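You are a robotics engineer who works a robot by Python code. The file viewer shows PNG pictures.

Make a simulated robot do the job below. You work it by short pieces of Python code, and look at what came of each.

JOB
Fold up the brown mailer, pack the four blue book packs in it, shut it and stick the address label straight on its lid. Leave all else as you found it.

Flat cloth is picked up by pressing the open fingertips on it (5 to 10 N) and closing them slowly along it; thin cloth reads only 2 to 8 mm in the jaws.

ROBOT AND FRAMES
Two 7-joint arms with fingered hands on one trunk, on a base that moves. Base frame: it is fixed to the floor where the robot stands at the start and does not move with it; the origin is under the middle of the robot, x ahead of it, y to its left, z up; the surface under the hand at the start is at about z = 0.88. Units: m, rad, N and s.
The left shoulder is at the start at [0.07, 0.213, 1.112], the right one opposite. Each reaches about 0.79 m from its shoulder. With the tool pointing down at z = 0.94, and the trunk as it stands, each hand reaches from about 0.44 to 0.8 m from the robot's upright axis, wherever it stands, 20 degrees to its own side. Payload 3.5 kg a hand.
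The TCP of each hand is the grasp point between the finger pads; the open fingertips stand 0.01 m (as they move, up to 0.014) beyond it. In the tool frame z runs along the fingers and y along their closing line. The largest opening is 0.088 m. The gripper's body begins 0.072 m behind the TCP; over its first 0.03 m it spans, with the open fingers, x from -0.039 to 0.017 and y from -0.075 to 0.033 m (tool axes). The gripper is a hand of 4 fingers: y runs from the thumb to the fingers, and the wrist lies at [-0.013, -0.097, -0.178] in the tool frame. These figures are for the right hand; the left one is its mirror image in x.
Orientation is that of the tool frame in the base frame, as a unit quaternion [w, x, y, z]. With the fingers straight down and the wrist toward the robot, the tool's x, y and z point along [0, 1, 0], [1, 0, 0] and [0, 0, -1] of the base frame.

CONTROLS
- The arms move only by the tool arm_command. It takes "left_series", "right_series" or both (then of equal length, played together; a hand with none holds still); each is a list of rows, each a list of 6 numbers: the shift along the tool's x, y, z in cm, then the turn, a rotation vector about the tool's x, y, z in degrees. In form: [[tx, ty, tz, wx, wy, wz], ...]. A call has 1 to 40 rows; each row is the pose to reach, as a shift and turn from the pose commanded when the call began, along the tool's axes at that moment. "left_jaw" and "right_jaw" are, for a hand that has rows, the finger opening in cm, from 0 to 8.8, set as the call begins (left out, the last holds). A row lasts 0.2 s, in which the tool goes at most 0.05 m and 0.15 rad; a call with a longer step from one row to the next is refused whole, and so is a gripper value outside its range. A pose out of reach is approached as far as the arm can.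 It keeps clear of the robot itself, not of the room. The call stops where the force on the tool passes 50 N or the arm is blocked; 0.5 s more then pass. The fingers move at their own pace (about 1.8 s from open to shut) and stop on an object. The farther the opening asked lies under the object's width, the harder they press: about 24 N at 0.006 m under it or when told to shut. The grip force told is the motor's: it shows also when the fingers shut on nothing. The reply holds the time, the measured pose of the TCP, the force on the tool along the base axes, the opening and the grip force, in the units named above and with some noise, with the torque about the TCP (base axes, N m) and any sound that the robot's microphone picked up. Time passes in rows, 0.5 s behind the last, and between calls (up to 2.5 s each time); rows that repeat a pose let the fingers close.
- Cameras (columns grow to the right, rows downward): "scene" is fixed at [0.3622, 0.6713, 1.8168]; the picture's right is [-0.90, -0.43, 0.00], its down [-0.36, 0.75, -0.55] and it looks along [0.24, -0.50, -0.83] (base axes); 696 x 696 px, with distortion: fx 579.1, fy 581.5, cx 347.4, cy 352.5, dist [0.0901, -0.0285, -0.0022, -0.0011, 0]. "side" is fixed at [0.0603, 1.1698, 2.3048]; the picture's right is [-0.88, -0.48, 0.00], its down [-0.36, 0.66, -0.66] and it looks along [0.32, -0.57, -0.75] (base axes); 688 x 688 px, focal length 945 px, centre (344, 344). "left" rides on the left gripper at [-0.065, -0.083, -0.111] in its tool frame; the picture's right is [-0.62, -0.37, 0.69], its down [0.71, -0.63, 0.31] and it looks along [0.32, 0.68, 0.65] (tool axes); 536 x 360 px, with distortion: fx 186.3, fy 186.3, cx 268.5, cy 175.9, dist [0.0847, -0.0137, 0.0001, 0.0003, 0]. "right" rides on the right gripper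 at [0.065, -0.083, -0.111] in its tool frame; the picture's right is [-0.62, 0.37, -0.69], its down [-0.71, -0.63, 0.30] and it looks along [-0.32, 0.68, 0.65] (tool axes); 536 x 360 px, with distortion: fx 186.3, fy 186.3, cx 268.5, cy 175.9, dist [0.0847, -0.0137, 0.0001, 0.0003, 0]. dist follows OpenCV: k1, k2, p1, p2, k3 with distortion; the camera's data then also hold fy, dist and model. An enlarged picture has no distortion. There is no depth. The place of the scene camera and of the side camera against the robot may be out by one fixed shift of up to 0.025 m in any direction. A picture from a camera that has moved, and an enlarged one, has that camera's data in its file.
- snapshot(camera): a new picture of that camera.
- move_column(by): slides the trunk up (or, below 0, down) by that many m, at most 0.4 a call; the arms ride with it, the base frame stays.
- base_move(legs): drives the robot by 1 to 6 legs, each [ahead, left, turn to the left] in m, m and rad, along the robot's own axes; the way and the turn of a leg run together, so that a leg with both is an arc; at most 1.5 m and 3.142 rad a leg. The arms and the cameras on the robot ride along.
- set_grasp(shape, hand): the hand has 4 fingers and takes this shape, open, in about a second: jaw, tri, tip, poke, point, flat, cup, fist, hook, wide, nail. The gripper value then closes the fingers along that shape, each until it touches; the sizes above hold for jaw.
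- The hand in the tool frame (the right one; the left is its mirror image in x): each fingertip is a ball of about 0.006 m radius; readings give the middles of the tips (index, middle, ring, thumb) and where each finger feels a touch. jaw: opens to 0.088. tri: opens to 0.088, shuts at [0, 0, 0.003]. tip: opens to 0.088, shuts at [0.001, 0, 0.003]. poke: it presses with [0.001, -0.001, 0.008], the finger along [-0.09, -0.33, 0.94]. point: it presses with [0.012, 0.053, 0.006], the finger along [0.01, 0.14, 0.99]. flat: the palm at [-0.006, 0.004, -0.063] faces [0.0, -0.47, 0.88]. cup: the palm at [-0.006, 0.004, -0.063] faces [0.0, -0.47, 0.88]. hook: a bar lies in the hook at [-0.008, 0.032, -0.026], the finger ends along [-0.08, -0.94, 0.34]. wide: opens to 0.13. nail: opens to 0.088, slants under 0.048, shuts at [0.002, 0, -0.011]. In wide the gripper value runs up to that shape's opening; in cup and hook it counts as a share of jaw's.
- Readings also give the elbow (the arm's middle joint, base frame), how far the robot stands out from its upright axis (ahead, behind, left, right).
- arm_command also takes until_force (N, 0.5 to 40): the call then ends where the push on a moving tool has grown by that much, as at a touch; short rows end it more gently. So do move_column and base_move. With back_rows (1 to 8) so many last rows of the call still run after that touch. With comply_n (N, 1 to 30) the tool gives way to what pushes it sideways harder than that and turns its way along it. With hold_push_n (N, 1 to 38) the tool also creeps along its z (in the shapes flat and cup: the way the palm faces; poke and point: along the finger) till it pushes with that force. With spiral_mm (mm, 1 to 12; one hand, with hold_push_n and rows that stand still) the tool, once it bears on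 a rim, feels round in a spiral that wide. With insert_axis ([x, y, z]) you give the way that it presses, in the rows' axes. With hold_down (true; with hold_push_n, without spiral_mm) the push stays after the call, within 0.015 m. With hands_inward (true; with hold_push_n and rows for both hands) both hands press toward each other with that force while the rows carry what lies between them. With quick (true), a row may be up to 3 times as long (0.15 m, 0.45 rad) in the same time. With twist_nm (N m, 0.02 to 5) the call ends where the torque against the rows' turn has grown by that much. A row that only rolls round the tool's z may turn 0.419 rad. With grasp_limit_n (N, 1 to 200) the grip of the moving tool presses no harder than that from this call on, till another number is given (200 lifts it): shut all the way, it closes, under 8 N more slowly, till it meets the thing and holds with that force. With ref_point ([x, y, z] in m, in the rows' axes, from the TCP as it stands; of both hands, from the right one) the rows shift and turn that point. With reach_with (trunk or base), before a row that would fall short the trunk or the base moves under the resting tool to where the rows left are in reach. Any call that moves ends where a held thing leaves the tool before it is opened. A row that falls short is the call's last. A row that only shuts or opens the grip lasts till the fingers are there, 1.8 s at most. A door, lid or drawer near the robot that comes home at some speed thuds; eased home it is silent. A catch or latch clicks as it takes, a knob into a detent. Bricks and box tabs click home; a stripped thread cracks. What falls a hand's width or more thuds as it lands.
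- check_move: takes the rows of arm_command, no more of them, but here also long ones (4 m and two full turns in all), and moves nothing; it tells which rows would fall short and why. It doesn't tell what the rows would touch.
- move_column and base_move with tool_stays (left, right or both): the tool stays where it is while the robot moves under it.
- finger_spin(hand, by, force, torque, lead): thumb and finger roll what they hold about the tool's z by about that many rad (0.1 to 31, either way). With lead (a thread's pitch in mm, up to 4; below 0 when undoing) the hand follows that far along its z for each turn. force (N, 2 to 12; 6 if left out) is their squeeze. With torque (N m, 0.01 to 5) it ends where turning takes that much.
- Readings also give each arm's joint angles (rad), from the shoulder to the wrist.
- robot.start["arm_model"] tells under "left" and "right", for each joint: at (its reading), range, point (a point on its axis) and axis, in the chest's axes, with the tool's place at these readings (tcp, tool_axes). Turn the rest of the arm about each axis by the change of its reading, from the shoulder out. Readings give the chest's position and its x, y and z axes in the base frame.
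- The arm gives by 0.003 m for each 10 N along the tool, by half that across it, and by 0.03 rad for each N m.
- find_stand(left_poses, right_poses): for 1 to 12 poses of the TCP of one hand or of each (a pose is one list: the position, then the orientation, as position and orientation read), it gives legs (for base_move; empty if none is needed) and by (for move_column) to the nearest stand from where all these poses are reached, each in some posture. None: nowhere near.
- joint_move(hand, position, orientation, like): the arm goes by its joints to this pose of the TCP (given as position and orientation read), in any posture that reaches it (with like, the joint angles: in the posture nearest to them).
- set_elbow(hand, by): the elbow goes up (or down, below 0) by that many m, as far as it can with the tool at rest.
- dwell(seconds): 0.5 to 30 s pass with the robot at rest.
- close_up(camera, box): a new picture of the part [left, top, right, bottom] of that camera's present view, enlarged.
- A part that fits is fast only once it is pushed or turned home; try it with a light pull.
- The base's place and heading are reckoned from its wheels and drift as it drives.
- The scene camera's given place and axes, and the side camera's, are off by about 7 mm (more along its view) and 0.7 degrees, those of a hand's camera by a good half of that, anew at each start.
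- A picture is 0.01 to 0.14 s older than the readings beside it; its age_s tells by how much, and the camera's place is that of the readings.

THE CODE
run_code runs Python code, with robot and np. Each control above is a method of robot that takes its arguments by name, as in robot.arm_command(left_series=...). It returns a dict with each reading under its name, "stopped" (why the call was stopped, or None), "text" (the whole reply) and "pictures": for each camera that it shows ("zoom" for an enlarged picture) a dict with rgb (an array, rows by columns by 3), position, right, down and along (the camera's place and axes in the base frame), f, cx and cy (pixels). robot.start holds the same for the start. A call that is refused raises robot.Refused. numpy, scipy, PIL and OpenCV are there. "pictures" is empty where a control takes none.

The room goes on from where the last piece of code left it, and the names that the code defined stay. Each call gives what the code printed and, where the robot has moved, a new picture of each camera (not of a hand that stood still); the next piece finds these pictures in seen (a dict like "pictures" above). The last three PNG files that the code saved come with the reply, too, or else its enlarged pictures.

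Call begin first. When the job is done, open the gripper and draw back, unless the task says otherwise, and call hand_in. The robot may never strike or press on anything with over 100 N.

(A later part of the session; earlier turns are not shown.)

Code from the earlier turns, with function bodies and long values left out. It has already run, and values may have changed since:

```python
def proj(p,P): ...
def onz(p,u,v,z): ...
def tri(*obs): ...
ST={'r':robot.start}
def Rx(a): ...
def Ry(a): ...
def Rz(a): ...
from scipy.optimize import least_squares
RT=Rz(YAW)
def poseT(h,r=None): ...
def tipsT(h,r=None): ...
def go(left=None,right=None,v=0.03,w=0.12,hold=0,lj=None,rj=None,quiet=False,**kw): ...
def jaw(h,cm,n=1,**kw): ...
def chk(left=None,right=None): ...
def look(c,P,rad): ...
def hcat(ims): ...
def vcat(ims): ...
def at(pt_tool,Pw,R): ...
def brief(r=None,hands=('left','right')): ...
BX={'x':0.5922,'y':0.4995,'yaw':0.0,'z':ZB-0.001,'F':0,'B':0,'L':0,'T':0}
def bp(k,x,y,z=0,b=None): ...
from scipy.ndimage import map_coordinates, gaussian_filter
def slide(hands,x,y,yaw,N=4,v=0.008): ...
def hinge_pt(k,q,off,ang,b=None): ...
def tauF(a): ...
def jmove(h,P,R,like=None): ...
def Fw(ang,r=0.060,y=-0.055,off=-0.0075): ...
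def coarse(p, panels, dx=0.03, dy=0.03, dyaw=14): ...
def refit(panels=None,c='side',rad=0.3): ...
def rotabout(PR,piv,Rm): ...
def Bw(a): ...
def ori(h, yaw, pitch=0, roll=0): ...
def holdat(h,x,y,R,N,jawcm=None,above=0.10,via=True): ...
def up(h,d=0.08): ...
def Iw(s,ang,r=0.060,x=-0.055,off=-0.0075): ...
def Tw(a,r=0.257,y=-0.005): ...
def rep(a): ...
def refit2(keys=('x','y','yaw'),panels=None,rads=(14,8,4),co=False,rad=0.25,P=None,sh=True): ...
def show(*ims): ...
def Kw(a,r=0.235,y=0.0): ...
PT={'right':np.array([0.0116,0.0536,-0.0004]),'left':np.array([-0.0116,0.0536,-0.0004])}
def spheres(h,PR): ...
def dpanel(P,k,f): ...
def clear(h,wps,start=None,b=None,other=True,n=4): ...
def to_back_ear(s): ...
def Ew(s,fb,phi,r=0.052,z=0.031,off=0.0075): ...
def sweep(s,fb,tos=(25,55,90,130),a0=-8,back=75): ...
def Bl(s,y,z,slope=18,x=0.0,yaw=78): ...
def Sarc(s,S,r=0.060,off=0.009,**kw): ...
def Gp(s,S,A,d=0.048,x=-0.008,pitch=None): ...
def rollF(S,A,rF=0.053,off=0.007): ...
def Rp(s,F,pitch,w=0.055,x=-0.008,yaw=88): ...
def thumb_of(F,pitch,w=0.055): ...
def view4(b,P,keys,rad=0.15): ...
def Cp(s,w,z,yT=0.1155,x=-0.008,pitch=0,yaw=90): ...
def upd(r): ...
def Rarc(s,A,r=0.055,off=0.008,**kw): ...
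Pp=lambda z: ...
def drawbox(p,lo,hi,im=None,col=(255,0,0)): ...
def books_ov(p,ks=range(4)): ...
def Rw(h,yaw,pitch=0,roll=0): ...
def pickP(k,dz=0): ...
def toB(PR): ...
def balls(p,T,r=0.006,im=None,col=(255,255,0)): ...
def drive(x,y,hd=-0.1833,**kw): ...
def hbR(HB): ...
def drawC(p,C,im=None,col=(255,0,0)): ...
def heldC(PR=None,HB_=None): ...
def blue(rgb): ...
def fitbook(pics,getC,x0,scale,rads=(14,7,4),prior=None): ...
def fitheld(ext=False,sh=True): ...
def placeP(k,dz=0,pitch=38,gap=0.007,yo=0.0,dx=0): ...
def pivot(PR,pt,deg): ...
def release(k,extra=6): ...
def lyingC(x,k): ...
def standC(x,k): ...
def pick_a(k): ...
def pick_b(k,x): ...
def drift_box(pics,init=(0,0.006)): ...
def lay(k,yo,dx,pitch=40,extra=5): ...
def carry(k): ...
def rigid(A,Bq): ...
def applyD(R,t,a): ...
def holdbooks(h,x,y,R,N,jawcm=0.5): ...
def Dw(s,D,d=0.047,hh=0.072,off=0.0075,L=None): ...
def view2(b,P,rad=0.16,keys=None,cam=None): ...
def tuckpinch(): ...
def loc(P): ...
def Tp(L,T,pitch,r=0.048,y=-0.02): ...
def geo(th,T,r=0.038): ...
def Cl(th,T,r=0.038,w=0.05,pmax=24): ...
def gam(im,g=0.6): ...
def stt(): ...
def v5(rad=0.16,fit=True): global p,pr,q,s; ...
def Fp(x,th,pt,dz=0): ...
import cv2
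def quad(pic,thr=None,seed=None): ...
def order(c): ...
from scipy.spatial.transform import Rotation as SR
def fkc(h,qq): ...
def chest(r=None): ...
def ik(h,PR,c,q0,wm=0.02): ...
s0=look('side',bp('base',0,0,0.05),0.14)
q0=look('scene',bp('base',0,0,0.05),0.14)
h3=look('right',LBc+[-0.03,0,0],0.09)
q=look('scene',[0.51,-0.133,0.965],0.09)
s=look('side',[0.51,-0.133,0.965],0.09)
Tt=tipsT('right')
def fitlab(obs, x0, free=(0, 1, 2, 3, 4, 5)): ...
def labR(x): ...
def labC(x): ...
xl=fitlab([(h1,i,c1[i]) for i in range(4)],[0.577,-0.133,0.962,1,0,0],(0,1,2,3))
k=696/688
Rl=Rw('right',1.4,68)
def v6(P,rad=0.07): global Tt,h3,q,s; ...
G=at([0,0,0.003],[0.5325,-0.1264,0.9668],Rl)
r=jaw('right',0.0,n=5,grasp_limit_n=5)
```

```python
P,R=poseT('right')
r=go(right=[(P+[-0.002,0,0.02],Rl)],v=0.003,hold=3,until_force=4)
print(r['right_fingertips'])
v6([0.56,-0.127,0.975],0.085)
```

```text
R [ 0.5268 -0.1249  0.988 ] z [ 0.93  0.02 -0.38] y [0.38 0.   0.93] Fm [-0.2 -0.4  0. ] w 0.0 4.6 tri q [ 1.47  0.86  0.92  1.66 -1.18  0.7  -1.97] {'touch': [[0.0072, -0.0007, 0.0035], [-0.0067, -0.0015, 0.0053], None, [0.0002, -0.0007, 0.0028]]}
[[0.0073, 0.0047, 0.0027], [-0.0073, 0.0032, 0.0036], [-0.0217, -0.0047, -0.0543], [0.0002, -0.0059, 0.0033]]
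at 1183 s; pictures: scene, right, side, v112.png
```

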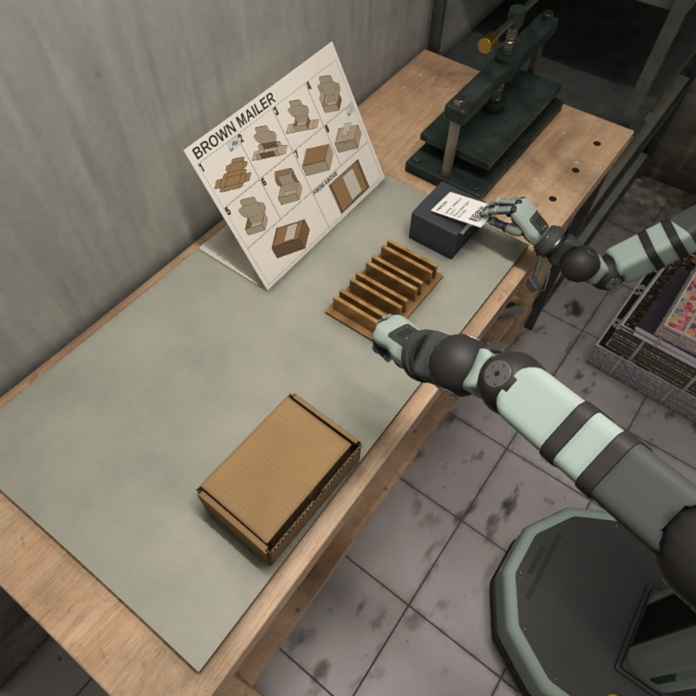

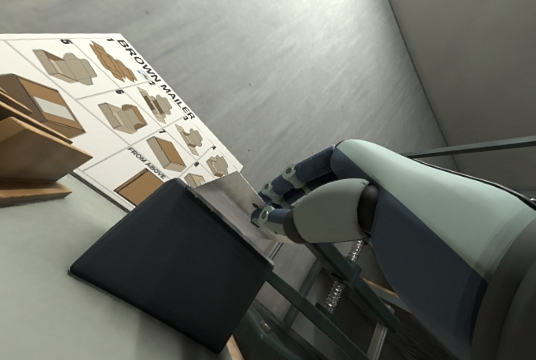

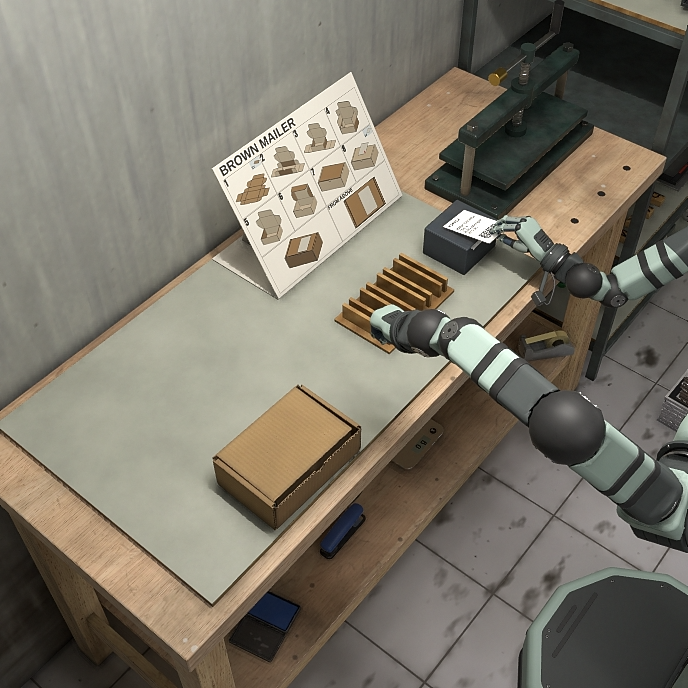

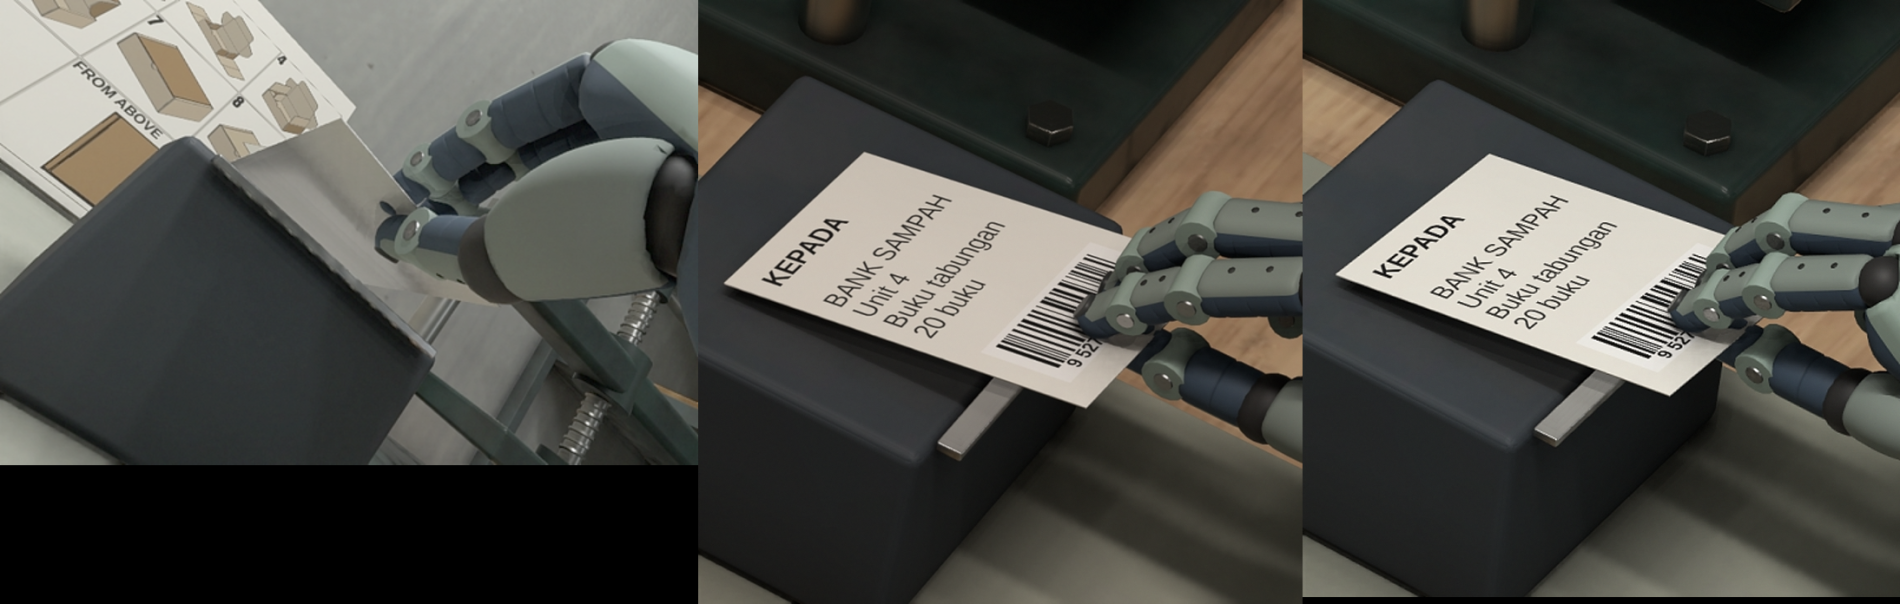

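```python
P,R=poseT('right')
r=go(right=[(P+[-0.004,0,0.03],Rl),(P+[-0.01,0,0.08],Rl)],v=0.005,hold=3,until_force=4)
print(r['right_fingertips'])
P,R=poseT('right')
v6(P+[0.04,0,-0.015],0.085)
```

```text
R [ 0.5172 -0.1259  1.07  ] z [ 0.93  0.02 -0.37] y [0.37 0.01 0.93] Fm [ 0.1 -0.  -0.1] w 0.0 5.0 tri q [ 1.7   0.98  0.94  1.86 -0.98  0.78 -1.96] {'touch': [[0.008, 0.0011, 0.003], [-0.007, -0.0015, 0.0043], None, [-0.0011, -0.0008, 0.0031]]}
[[0.0086, 0.0057, 0.0029], [-0.0073, 0.0032, 0.0036], [-0.0217, -0.0047, -0.0543], [0.0004, -0.0049, 0.0035]]
at 1188 s; pictures: scene, right, side, v113.png
```

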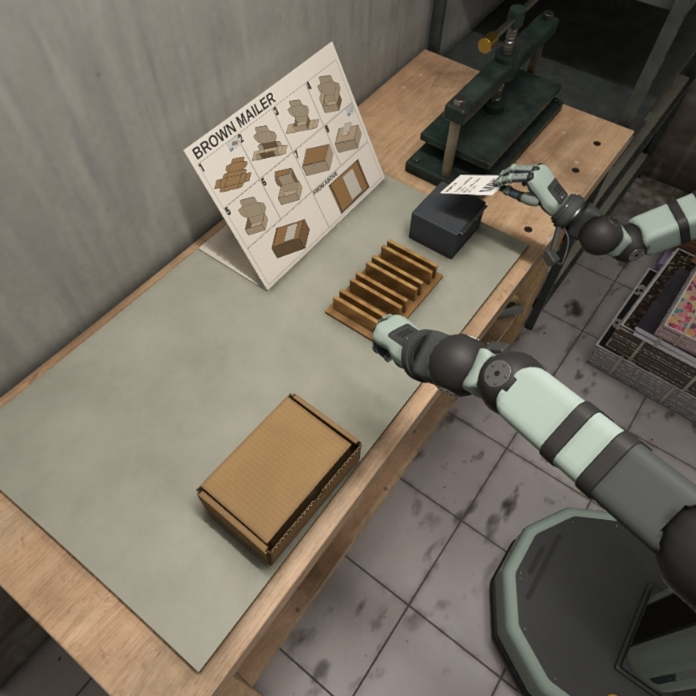

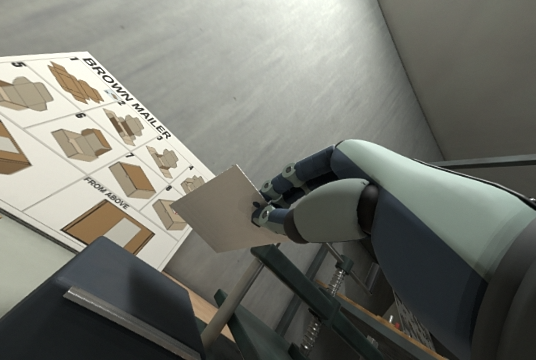

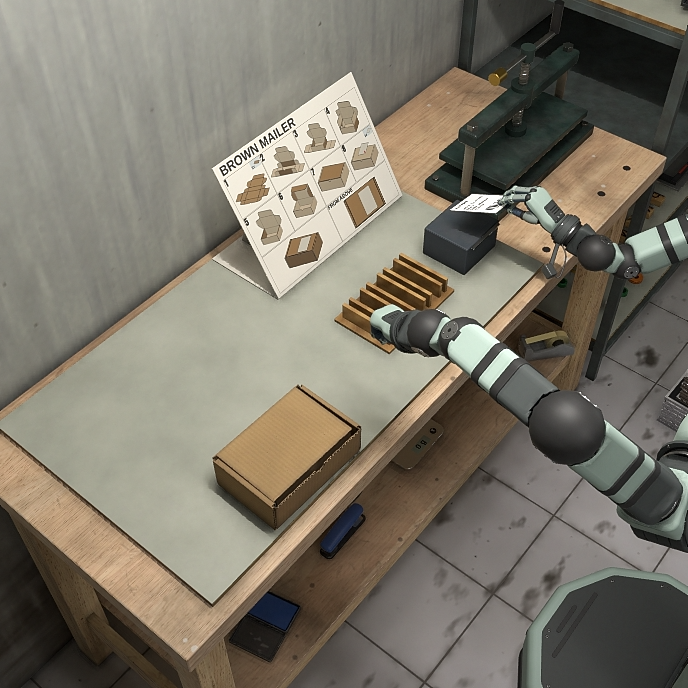

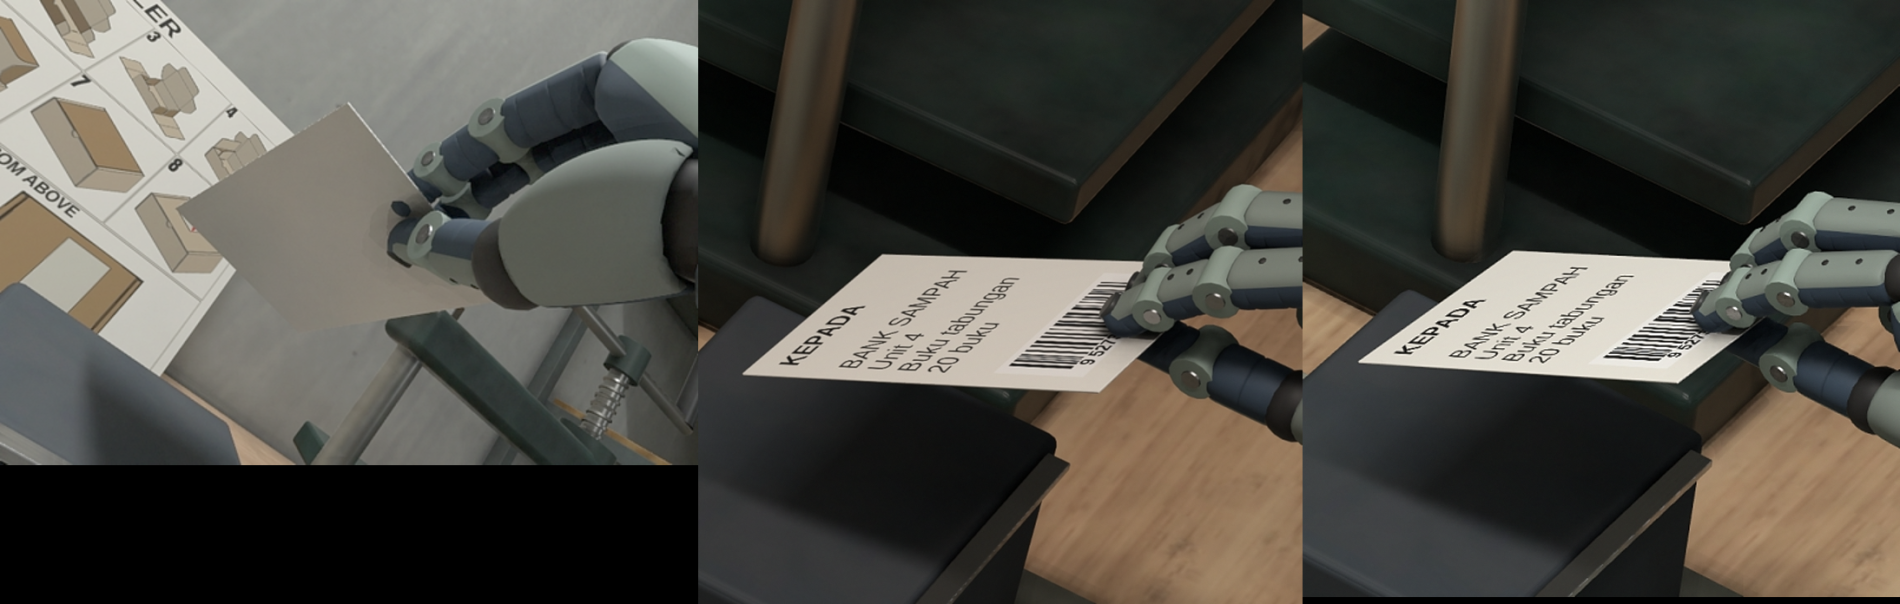

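```python
sc=1900/2188
H_=lambda u,v:np.array([u,v])/sc/1.5
Q_=lambda u,v:np.array([u/sc-804,v/sc])
S_=lambda u,v:np.array([u/sc-1500,v/sc])
oh=[(h3,3,H_(349,101)),(h3,0,H_(178,208)),(h3,1,H_(289,334))]
oq=[(q,0,Q_(743,374)),(q,1,Q_(882,254)),(q,3,Q_(1100,392)),(s,0,S_(1358,362)),(s,1,S_(1513,250)),(s,3,S_(1678,382))]
x0=[0.56,-0.126,1.05,1,22,5]
xa=fitlab(oh,x0); xb=fitlab(oq,x0); xc=fitlab(oh+oq,x0)
P,R=poseT('right')
for x in (xa,xb,xc):
    print('pinch in label',(labR(x).T@(P+R@[0,0,0.003]-x[:3])).round(4))
LH=(R.T@(xc[:3]-P),R.T@labR(xc)); print(LH)
```

```text
label [ 0.5748 -0.1249  1.0488  1.8119 28.4369  8.8887] res [-0.  0. -0.  0. -0.  0.]
label [ 0.5622 -0.1308  1.0428  1.5243 25.2634  5.2617] res [ 0.1 -0.4  0.1 -0.4 -0.  -0.4  0.   0.4 -0.2  0.4 -0.   0.4]
label [ 0.5593 -0.1238  1.0478  1.7709 25.1223  6.433 ] res [ 1.9  0.5  0.2 -0.3  4.8  0.5 -0.6  0.1 -0.4  1.2  0.3  0.1 -1.6  0.7 -1.6  1.9 -0.9  0.8]
pinch in label [-0.0578 -0.0005 -0.0085]
pinch in label [-0.0492  0.0066  0.005 ]
pinch in label [-0.0445 -0.0006  0.0025]
(array([ 0.0012, -0.0049,  0.0473]), array([[ 0.0079,  0.9937, -0.112 ],
       [-0.0561,  0.1123,  0.9921],
       [ 0.9984, -0.0015,  0.0566]]))
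at 1188 s; pictures: none, as the robot has not moved
```

```python
P,R=poseT('right')
for nm,a,b,c in (('IP',(423,240),(1192,378),(1780,372)),('ring',(485,265),(1283,412),(1862,407))):
    X,e=tri((h3,*H_(*a)),(q,*Q_(*b)),(s,*S_(*c))); print(nm,(R.T@(X-P)).round(4),round(e,4))
for cz in (1.12,1.20):
  for bx in (-0.14,-0.10):
    for by in (0.58,0.66):
        c=np.array([bx,by,cz]); out=[]
        for pt in (68,50):
            qq,e,m,pts=ik('right',(np.array([0.46,0.517,1.0]),Rw('right',0,pt)),c,np.array([1.7,0.6,0.4,1.9,-0.5,1.0,-1.]));out.append((qq.round(2).tolist(),round(e,3),round(m,2)))
        Rp=Rw('left',55,15); qq,e,m,pts=ik('left',at(PT['left'],[0.558,0.517,0.968],Rp),c,np.array(ST['r']['left_joint angles']))
        print(cz,bx,by,out,'L',qq.round(2),round(e,3),round(m,2))
```

```text
IP [ 0.0027 -0.0152 -0.0152] 0.002
ring [ 0.0004 -0.0249 -0.0387] 0.0028
1.12 -0.14 0.58 [([1.95, 0.22, 0.7, 1.93, 0.42, 1.74, -0.32], np.float64(0.0), np.float64(0.27)), ([1.79, 0.53, 1.16, 2.0, 0.46, 1.43, -0.76], np.float64(0.0), np.float64(0.51))] L [ 1.78  0.11  1.03  0.84  0.28 -0.49 -1.3 ] 0.0 0.52
1.12 -0.14 0.66 [([0.77, 0.68, 1.84, 1.96, -1.18, 0.59, -2.8], np.float64(0.001), np.float64(0.2)), ([1.97, 0.69, 0.65, 2.09, -0.61, 1.28, -1.49], np.float64(0.0), np.float64(0.42))] L [ 1.75 -0.15  0.9   0.58  0.19 -0.55 -1.11] 0.0 0.25
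1.12 -0.1 0.58 [([1.93, 0.26, 0.73, 2.08, 0.36, 1.87, -0.43], np.float64(0.0), np.float64(0.14)), ([1.77, 0.59, 1.11, 2.16, 0.15, 1.56, -1.04], np.float64(0.0), np.float64(0.35))] L [ 1.83  0.26  1.1   1.17  0.33 -0.3  -1.31] 0.0 0.66
1.12 -0.1 0.66 [([0.58, 0.67, 1.97, 2.13, -1.21, 0.53, -3.0], np.float64(0.001), np.float64(0.0)), ([2.24, 0.45, 0.31, 2.25, -0.57, 1.42, -1.08], np.float64(0.0), np.float64(0.26))] L [ 1.77  0.04  1.2   0.98  0.42 -0.27 -1.31] 0.0 0.44
1.2 -0.14 0.58 [([1.76, 0.09, 0.58, 1.76, 0.4, 1.81, -0.19], np.float64(0.0), np.float64(0.2)), ([1.82, 0.31, 0.79, 1.89, 0.36, 1.48, -0.48], np.float64(0.0), np.float64(0.52))] L [ 1.62  0.08  1.    0.76  0.18 -0.45 -1.35] 0.0 0.48
1.2 -0.14 0.66 [([1.85, 0.15, 0.36, 1.85, 0.43, 1.82, 0.05], np.float64(0.0), np.float64(0.19)), ([2.01, 0.25, 0.2, 1.97, -0.62, 1.42, -0.91], np.float64(0.0), np.float64(0.54))] L [ 1.55 -0.21  0.8   0.43  0.06 -0.53 -1.1 ] 0.001 0.19
1.2 -0.1 0.58 [([1.75, 0.12, 0.6, 1.91, 0.34, 1.94, -0.28], np.float64(0.0), np.float64(0.07)), ([1.78, 0.37, 0.85, 2.04, 0.36, 1.62, -0.55], np.float64(0.0), np.float64(0.39))] L [ 1.68  0.23  1.05  1.12  0.22 -0.24 -1.37] 0.0 0.63
1.2 -0.1 0.66 [([1.85, 0.18, 0.36, 2.0, 0.36, 1.95, -0.04], np.float64(0.0), np.float64(0.06)), ([1.99, 0.34, 0.54, 2.12, 0.59, 1.57, -0.03], np.float64(0.0), np.float64(0.39))] L [ 1.6   0.02  1.18  0.92  0.34 -0.21 -1.4 ] 0.0 0.42
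at 1188 s; pictures: none, as the robot has not moved
```

```python
r=drive(-0.14,0.555); brief(r)
def labpose(h='right'):
    P,R=poseT(h); return P+R@LH[0],R@LH[1]
def handfor(c,Rlab): 
    R=Rlab@LH[1].T; return c-R@LH[0],R
def labat(x_far,y,zfar,tilt,yaw=0,roll=0):
    Rl_=Rz(BX['yaw']+yaw)@Ry(tilt)@Rx(roll); return bp('base',x_far,y,zfar)-Rl_@[0.05715,0,0],Rl_
W1=handfor(*labat(0.0637,0,0.11,28)); W2=handfor(*labat(0.0637,0,0.072,28))
print(W1[0],W1[1].round(2))
chk(right=[W1,W2,(W2[0]+[-0.01,0,-0.025],W2[1])])
```

```text
base [-0.1381  0.5473  0.    ] -0.156 None
L [0.4422 0.7574 1.099 ] z [ 0.16 -0.06 -0.98] y [ 0.92 -0.34  0.18] F [ 0.4 -0.3  0.9] w 0.0805 0.1 point q [ 2.7   0.51  0.41  1.72  0.3  -0.28 -0.66] 
R [0.5147 0.3023 1.0702] z [ 0.93  0.02 -0.37] y [0.37 0.01 0.93] F [-0.5 -0.4  0.3] w 0.0 5.2 tri q [ 1.7   0.98  0.94  1.86 -0.98  0.78 -1.96] {'touch': [[0.0082, 0.0011, 0.0027], [-0.0068, -0.0011, 0.0038], None, [-0.0013, -0.0017, 0.0033]]}
[0.4737 0.5166 1.0552] [[-0.02  0.42  0.91]
 [ 0.99  0.1  -0.02]
 [-0.1   0.9  -0.42]]
every row is in reach
right fingertips at the last pose, as now bent (base frame): [[0.557, 0.43, 0.994], [0.555, 0.415, 0.993], [0.498, 0.412, 1.012], [0.552, 0.422, 0.985]]
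at 1191 s; pictures: scene, right, left, side
```

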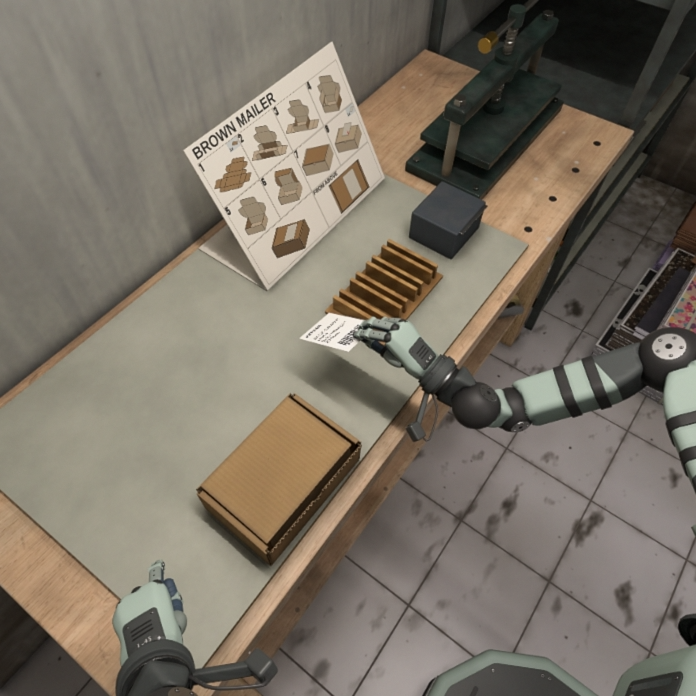

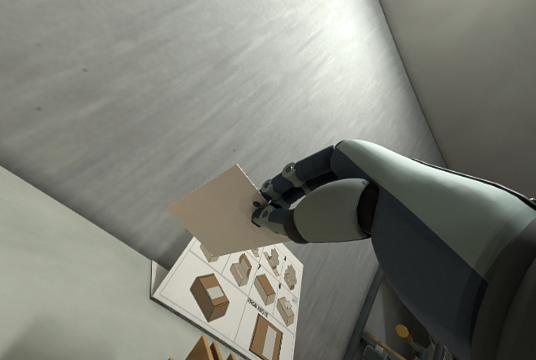

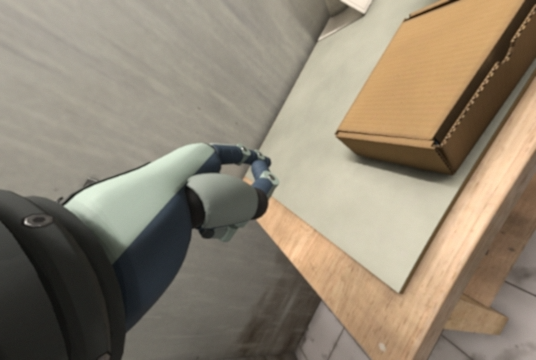

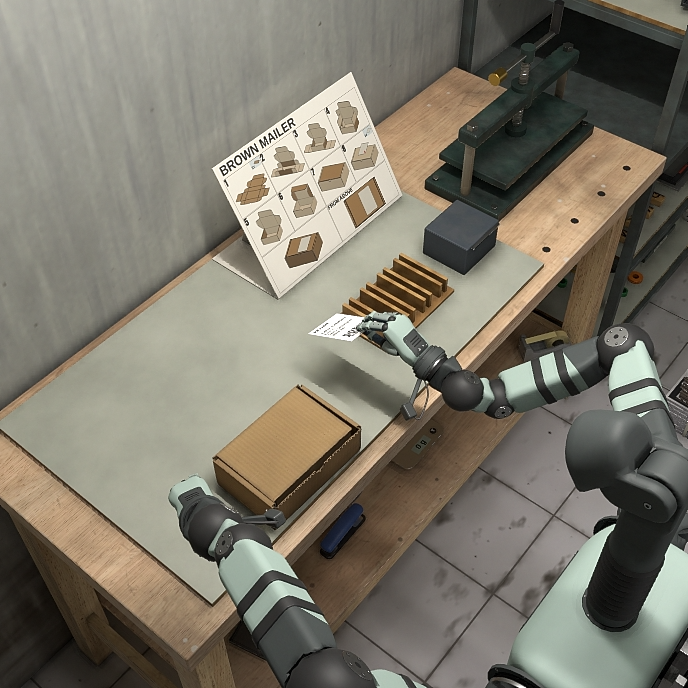

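```python
r=go(left=[(np.array([0.48,0.78,1.08]),Rw('left',40,15))],right=[W1],v=0.015,w=0.08,hold=3)
Pc=bp('base',0.0,0,0.09)
q=look('scene',Pc,0.135); s=look('side',Pc,0.135); h3=look('right',Pc+[0.02,0,0.03],0.1); hl=look('left',Pc,0.15)
Tt=tipsT('right')
def drawlab(p,c,Rl_,im=None,col=(255,0,0)):
    im=np.ascontiguousarray(p['rgb']).copy() if im is None else im
    C=np.array([[1,1,0],[1,-1,0],[-1,-1,0],[-1,1,0]])*[0.05715,0.0381,0]@Rl_.T+c
    cv2.polylines(im,[np.int32(proj(p,C)*8)],True,col,1,cv2.LINE_AA,3); return im
show(vcat([drawlab(h3,*labpose()),drawlab(hl,*labpose())]),drawlab(q,*labpose(),im=balls(q,Tt)),drawlab(s,*labpose(),im=balls(s,Tt)))
```

```text
L [0.48   0.7802 1.0797] z [ 0.2  -0.16 -0.97] y [ 0.74 -0.62  0.26] Fm [-0.1 -0.1 -0.2] w 0.0805 0.1 point q [ 2.48  0.61  0.4   1.46  0.   -0.52 -0.99] 
R [0.4765 0.5157 1.0549] z [ 0.91 -0.02 -0.42] y [0.42 0.1  0.9 ] Fm [-0.1  0.2  0. ] w 0.0 4.9 tri q [ 1.21  0.36  1.47  1.81 -1.46  0.96 -3.01] {'touch': [[0.0079, -0.0002, 0.0032], [-0.0077, -0.0004, 0.0029], None, [-0.0007, -0.0001, 0.0027]]}
at 1195 s; pictures: scene, right, left, side, v114.png
```

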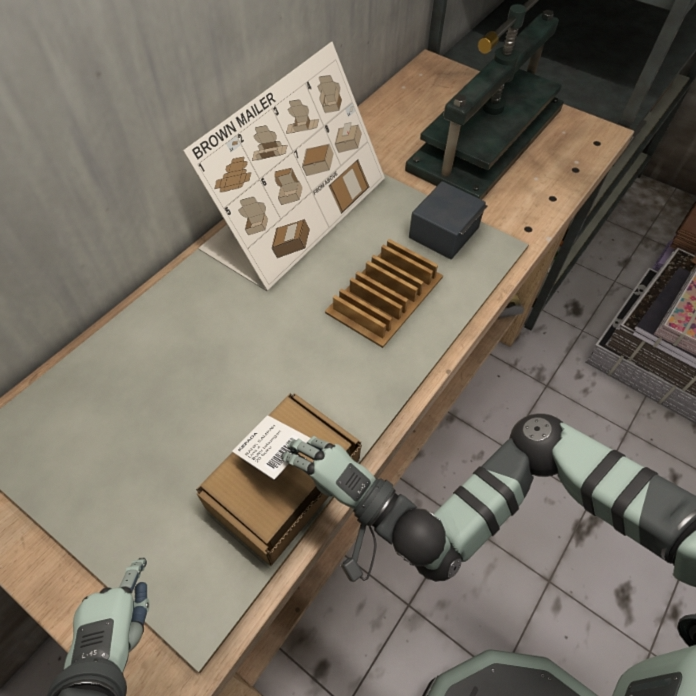

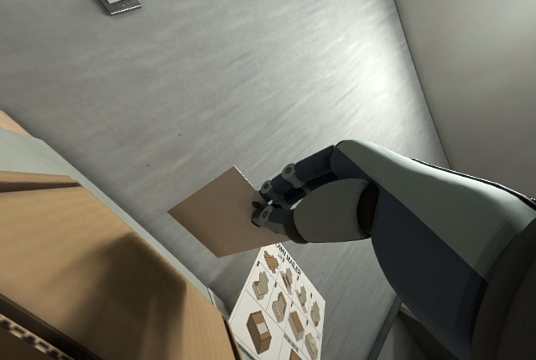

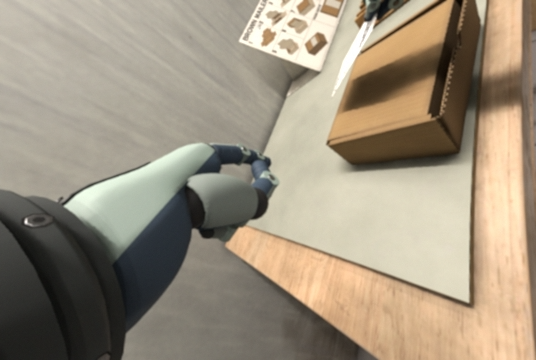

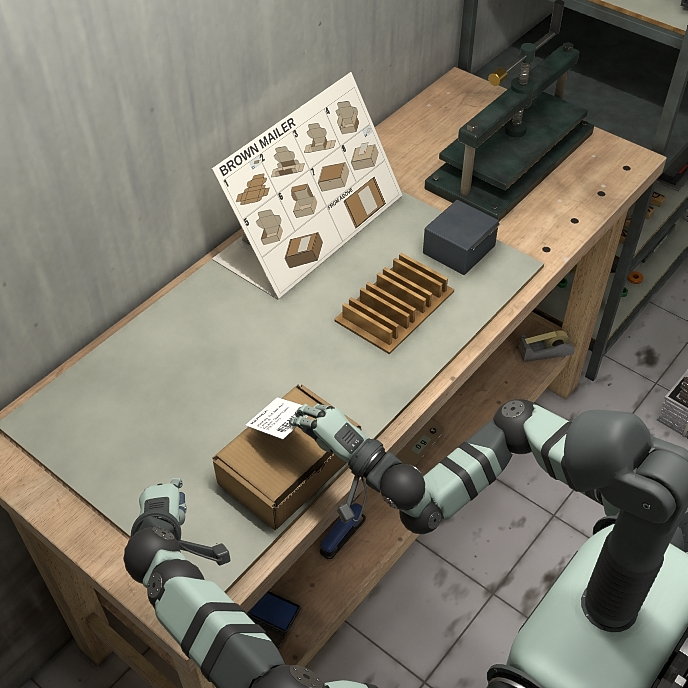

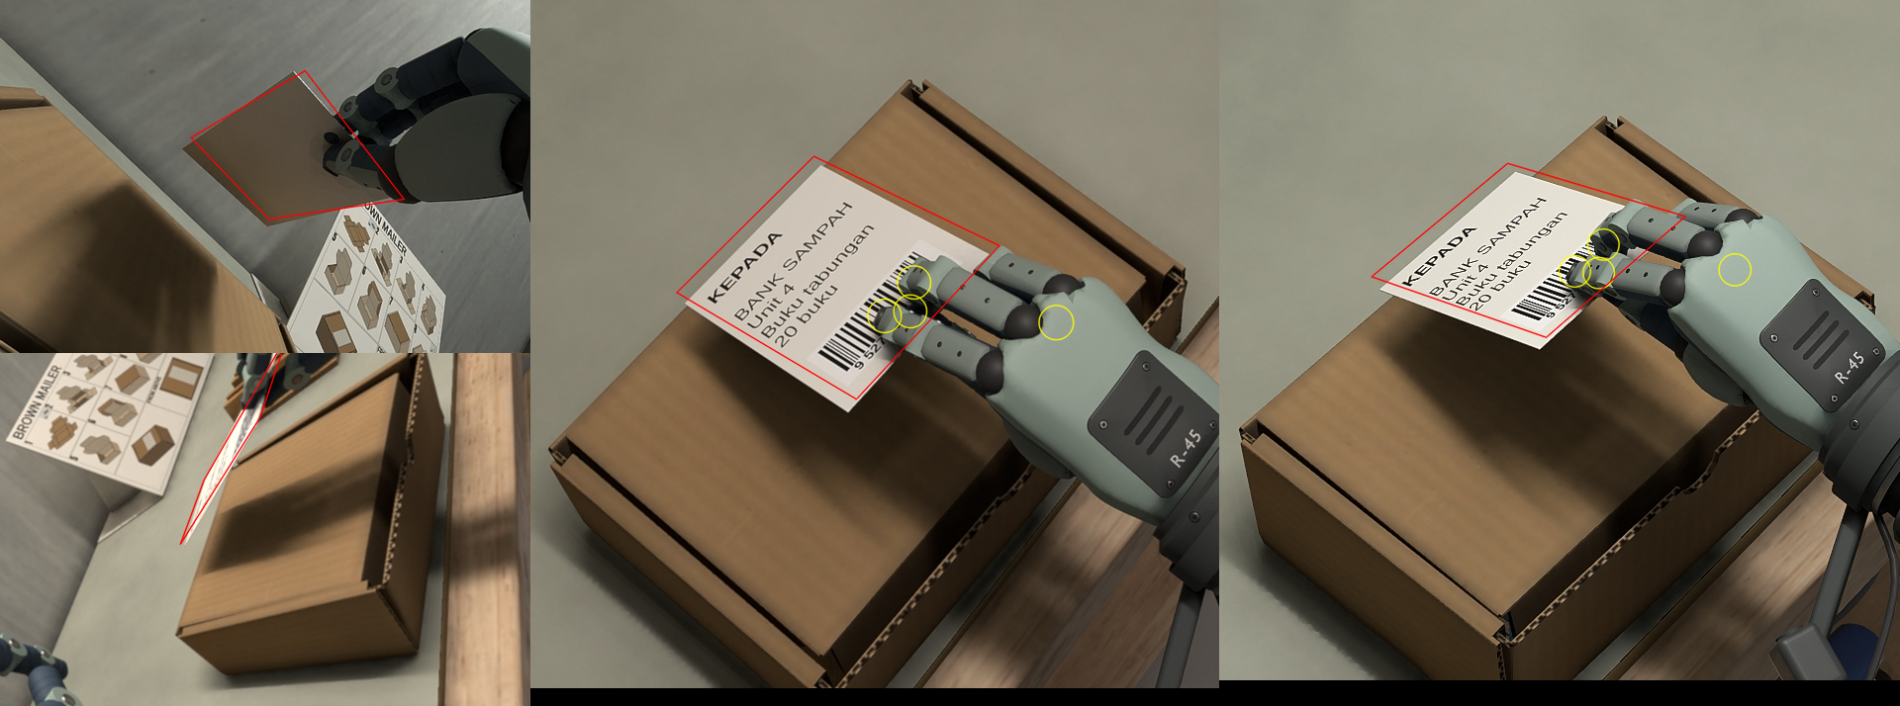

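```python
Wt=handfor(*labat(0.0637,0,0.125,40))
r=go(right=[Wt],v=0.012,w=0.06,hold=1); print(RT.T@np.array(r['right_elbow']))
r=upd(robot.set_elbow(hand='right',by=0.2)); brief(r,('right',)); print(RT.T@np.array(r['right_elbow']))
```

```text
R [0.4844 0.5156 1.0869] z [ 0.8  -0.02 -0.6 ] y [0.6 0.1 0.8] F [-0.8 -0.1  0.8] w 0.0 5.1 tri q [ 1.26  0.42  1.72  1.88 -0.97  1.27 -2.75] {'touch': [[0.0075, 0.0004, 0.003], [-0.0068, -0.0018, 0.0031], None, [-0.0005, -0.0016, 0.0025]]}
[0.2083 0.2462 1.0462]
R [0.484  0.517  1.0863] z [ 0.8  -0.01 -0.6 ] y [0.6 0.1 0.8] F [ 0.2  0.2 -1. ] w 0.0 5.3 tri q [ 1.9   0.41  1.37  1.88  0.95  1.28 -0.54] {'touch': [[0.007, 0.0004, 0.0026], [-0.0055, -0.0009, 0.003], None, [0.0, -0.0019, 0.0036]]}
  > right hand out of reach, approached as far as the arm can: row 1
[0.2077 0.2482 1.2049]
at 1199 s; pictures: scene, right, side
```

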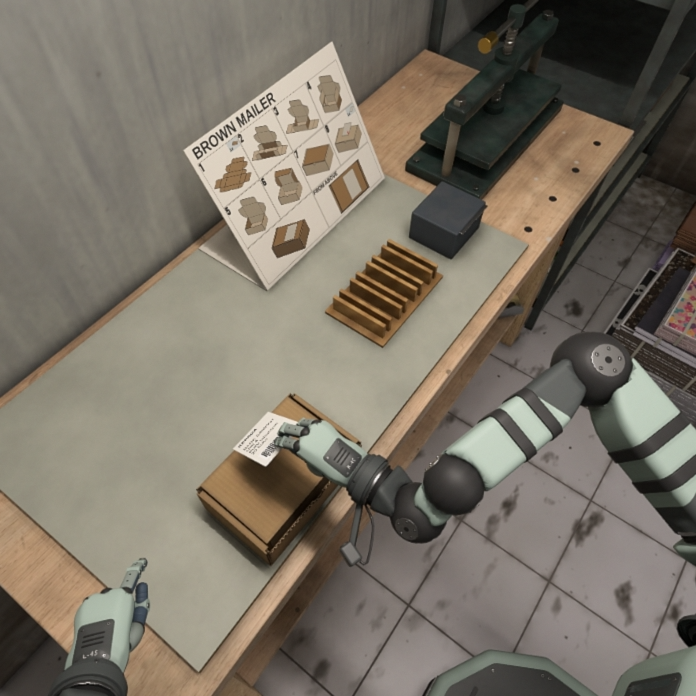

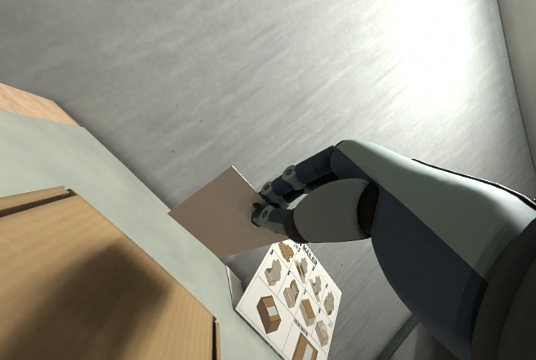

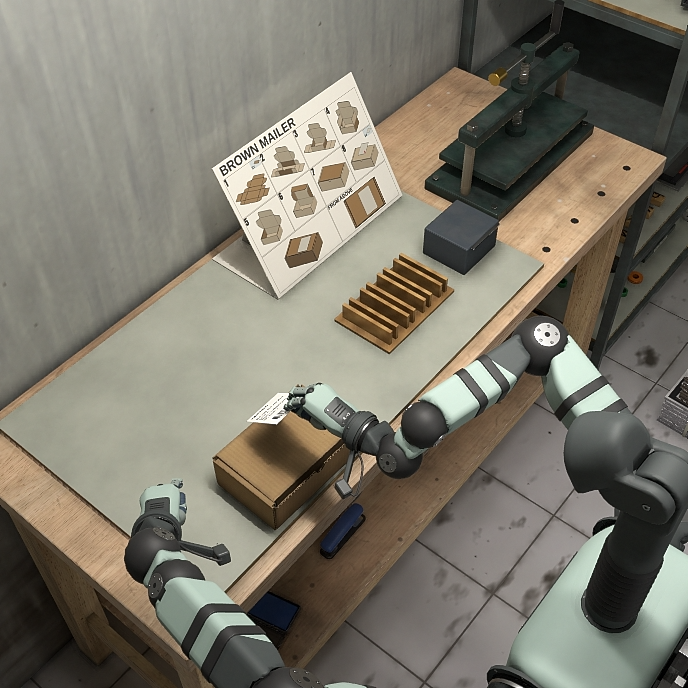

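```python
cS=[(36,366),(374,76),(610,253),(289,559)]; cQ=[(26,402),(366,56),(613,243),(290,624)]
LID=[]
for a,b in zip(cS,cQ):
    X,e=tri((s0,*a),(q0,*b)); print(loc(X).round(4),round(e,4), loc(onz(s0,*a,0.9645))[0,:2].round(4),loc(onz(q0,*b,0.9645))[0,:2].round(4))
def edgefit(pics,x0,free=(0,1,2,3,4,5),rads=(14,7,4),prior=None):
    x=np.array(x0,float); free=list(free); fr=np.linspace(0.04,0.96,30)
    def pts(x):
        C=labC(x); return np.concatenate([C[i]+(C[(i+1)%4]-C[i])*fr[:,None] for i in range(4)]),np.concatenate([np.tile(C[(i+1)%4]-C[i],(len(fr),1)) for i in range(4)])
    G_=[gaussian_filter(p['rgb'][...,2].astype(float),0.6) for p in pics]
    for rad in rads:
        M=[]
        for p,g in zip(pics,G_):
            Pw,D=pts(x); uv=proj(p,Pw); tv=proj(p,Pw+D*0.01)-uv; tv/=np.linalg.norm(tv,axis=1,keepdims=True); nv=np.c_[-tv[:,1],tv[:,0]]
            nv*=np.sign(((uv-proj(p,x[:3]))*nv).sum(1))[:,None]
            s_=np.arange(-rad-2,rad+2.01,0.25); X=uv[:,None]+nv[:,None]*s_[None,:,None]; V=map_coordinates(g,[X[...,1],X[...,0]],order=1)
            ins=np.median(map_coordinates(g,proj(p,x[:3]+np.random.RandomState(0).uniform(-1,1,(200,3))*[0.04,0.03,0]@labR(x).T)[:,::-1].T,order=1))
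            Gd=V[:,:-16]-V[:,16:]; Gd=np.where((V[:,:-16]>0.85*ins)&(V[:,16:]<0.72*ins),Gd,0); j=Gd.argmax(1); ok=Gd.max(1)>0.2*ins
            off=np.zeros(len(j))
            for i in np.where(ok)[0]:
                seg=V[i,j[i]:j[i]+17]; w_=np.maximum(seg[:-1]-seg[1:],0); off[i]=w_@(s_[j[i]:j[i]+16]+0.125)/w_.sum()
            M.append((p,ok,uv+nv*off[:,None],nv,np.linalg.norm(Pw-p['position'],axis=1)/p['f']*1000))
        def f(y):
            z=x.copy(); z[free]=y; Pw,_=pts(z)
            o=[(((proj(p,Pw)-t)*nv).sum(1)*sc_)[ok] for p,ok,t,nv,sc_ in M]
            if prior: o.append(np.array(prior(z)))
            return np.concatenate(o)
        r_=least_squares(f,x[free],x_scale=np.array([.001,.001,.001,1,1,1])[free],loss='cauchy',f_scale=max(0.3,rad/10)); x[free]=r_.x
    print('label',x.round(4),'n',[int(m[1].sum()) for m in M],'mad',np.median(abs(r_.fun)).round(2),'yaw-box',round(x[3]-BX['yaw'],2)); print(loc(labC(x)).round(4)); return x
def x_of(c,Rl_):
    a=SR.from_matrix(Rl_).as_euler('ZYX',degrees=True); return np.r_[c,a]
W2=handfor(*labat(0.0637,0,0.088,31))
r=go(right=[W2],v=0.008,w=0.05,hold=3)
def v7(x0=None,**kw):
    global q,s,h3,hl,xl
    Pc=bp('base',0.01,0,0.08)
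    q=look('scene',Pc,0.11); s=look('side',Pc,0.11); h3=look('right',Pc+[0.02,0,0.01],0.09); hl=look('left',Pc,0.12)
    xl=edgefit([q,s],x_of(*labpose()) if x0 is None else x0,**kw); A=(xl[:3],labR(xl))
    show(vcat([drawlab(h3,*A,im=gam(h3['rgb']).copy()),drawlab(hl,*A)]),drawlab(q,*A),drawlab(s,*A))
v7(rads=(22,10,5,3)); print('pred',x_of(*labpose()).round(4))
```

```text
[[0.0747 0.0985 0.0695]] 0.0002 [0.074  0.0988] [0.0745 0.0987]
[[ 0.0742 -0.0959  0.073 ]] 0.0002 [ 0.0755 -0.0974] [ 0.0754 -0.0967]
[[-0.0573 -0.0983  0.0643]] 0.0001 [-0.0603 -0.0951] [-0.0589 -0.096 ]
[[-0.0627  0.0953  0.0693]] 0.0012 [-0.0643  0.0951] [-0.0621  0.0962]
R [0.4778 0.5149 1.0393] z [ 0.88 -0.03 -0.47] y [0.47 0.11 0.88] Fm [-0.1 -0.   0.2] w 0.0 5.0 tri q [ 1.95  0.28  1.    1.91  0.71  1.53 -0.42] {'touch': [[0.0073, 0.0005, 0.0035], [-0.0056, -0.0013, 0.0026], None, [0.0003, -0.0015, 0.0036]]}
label [ 0.515   0.5164  1.0112 -6.1245 33.4704 -5.6943] n [99, 87] mad 0.12 yaw-box -4.91
[[ 0.0623  0.034   0.0826]
 [ 0.06   -0.0419  0.0889]
 [-0.035  -0.0338  0.1519]
 [-0.0327  0.0421  0.1456]]
pred [ 0.5173  0.5142  1.0128 -1.747  31.0372 -0.4381]
at 1201 s; pictures: scene, right, side, v115.png
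```

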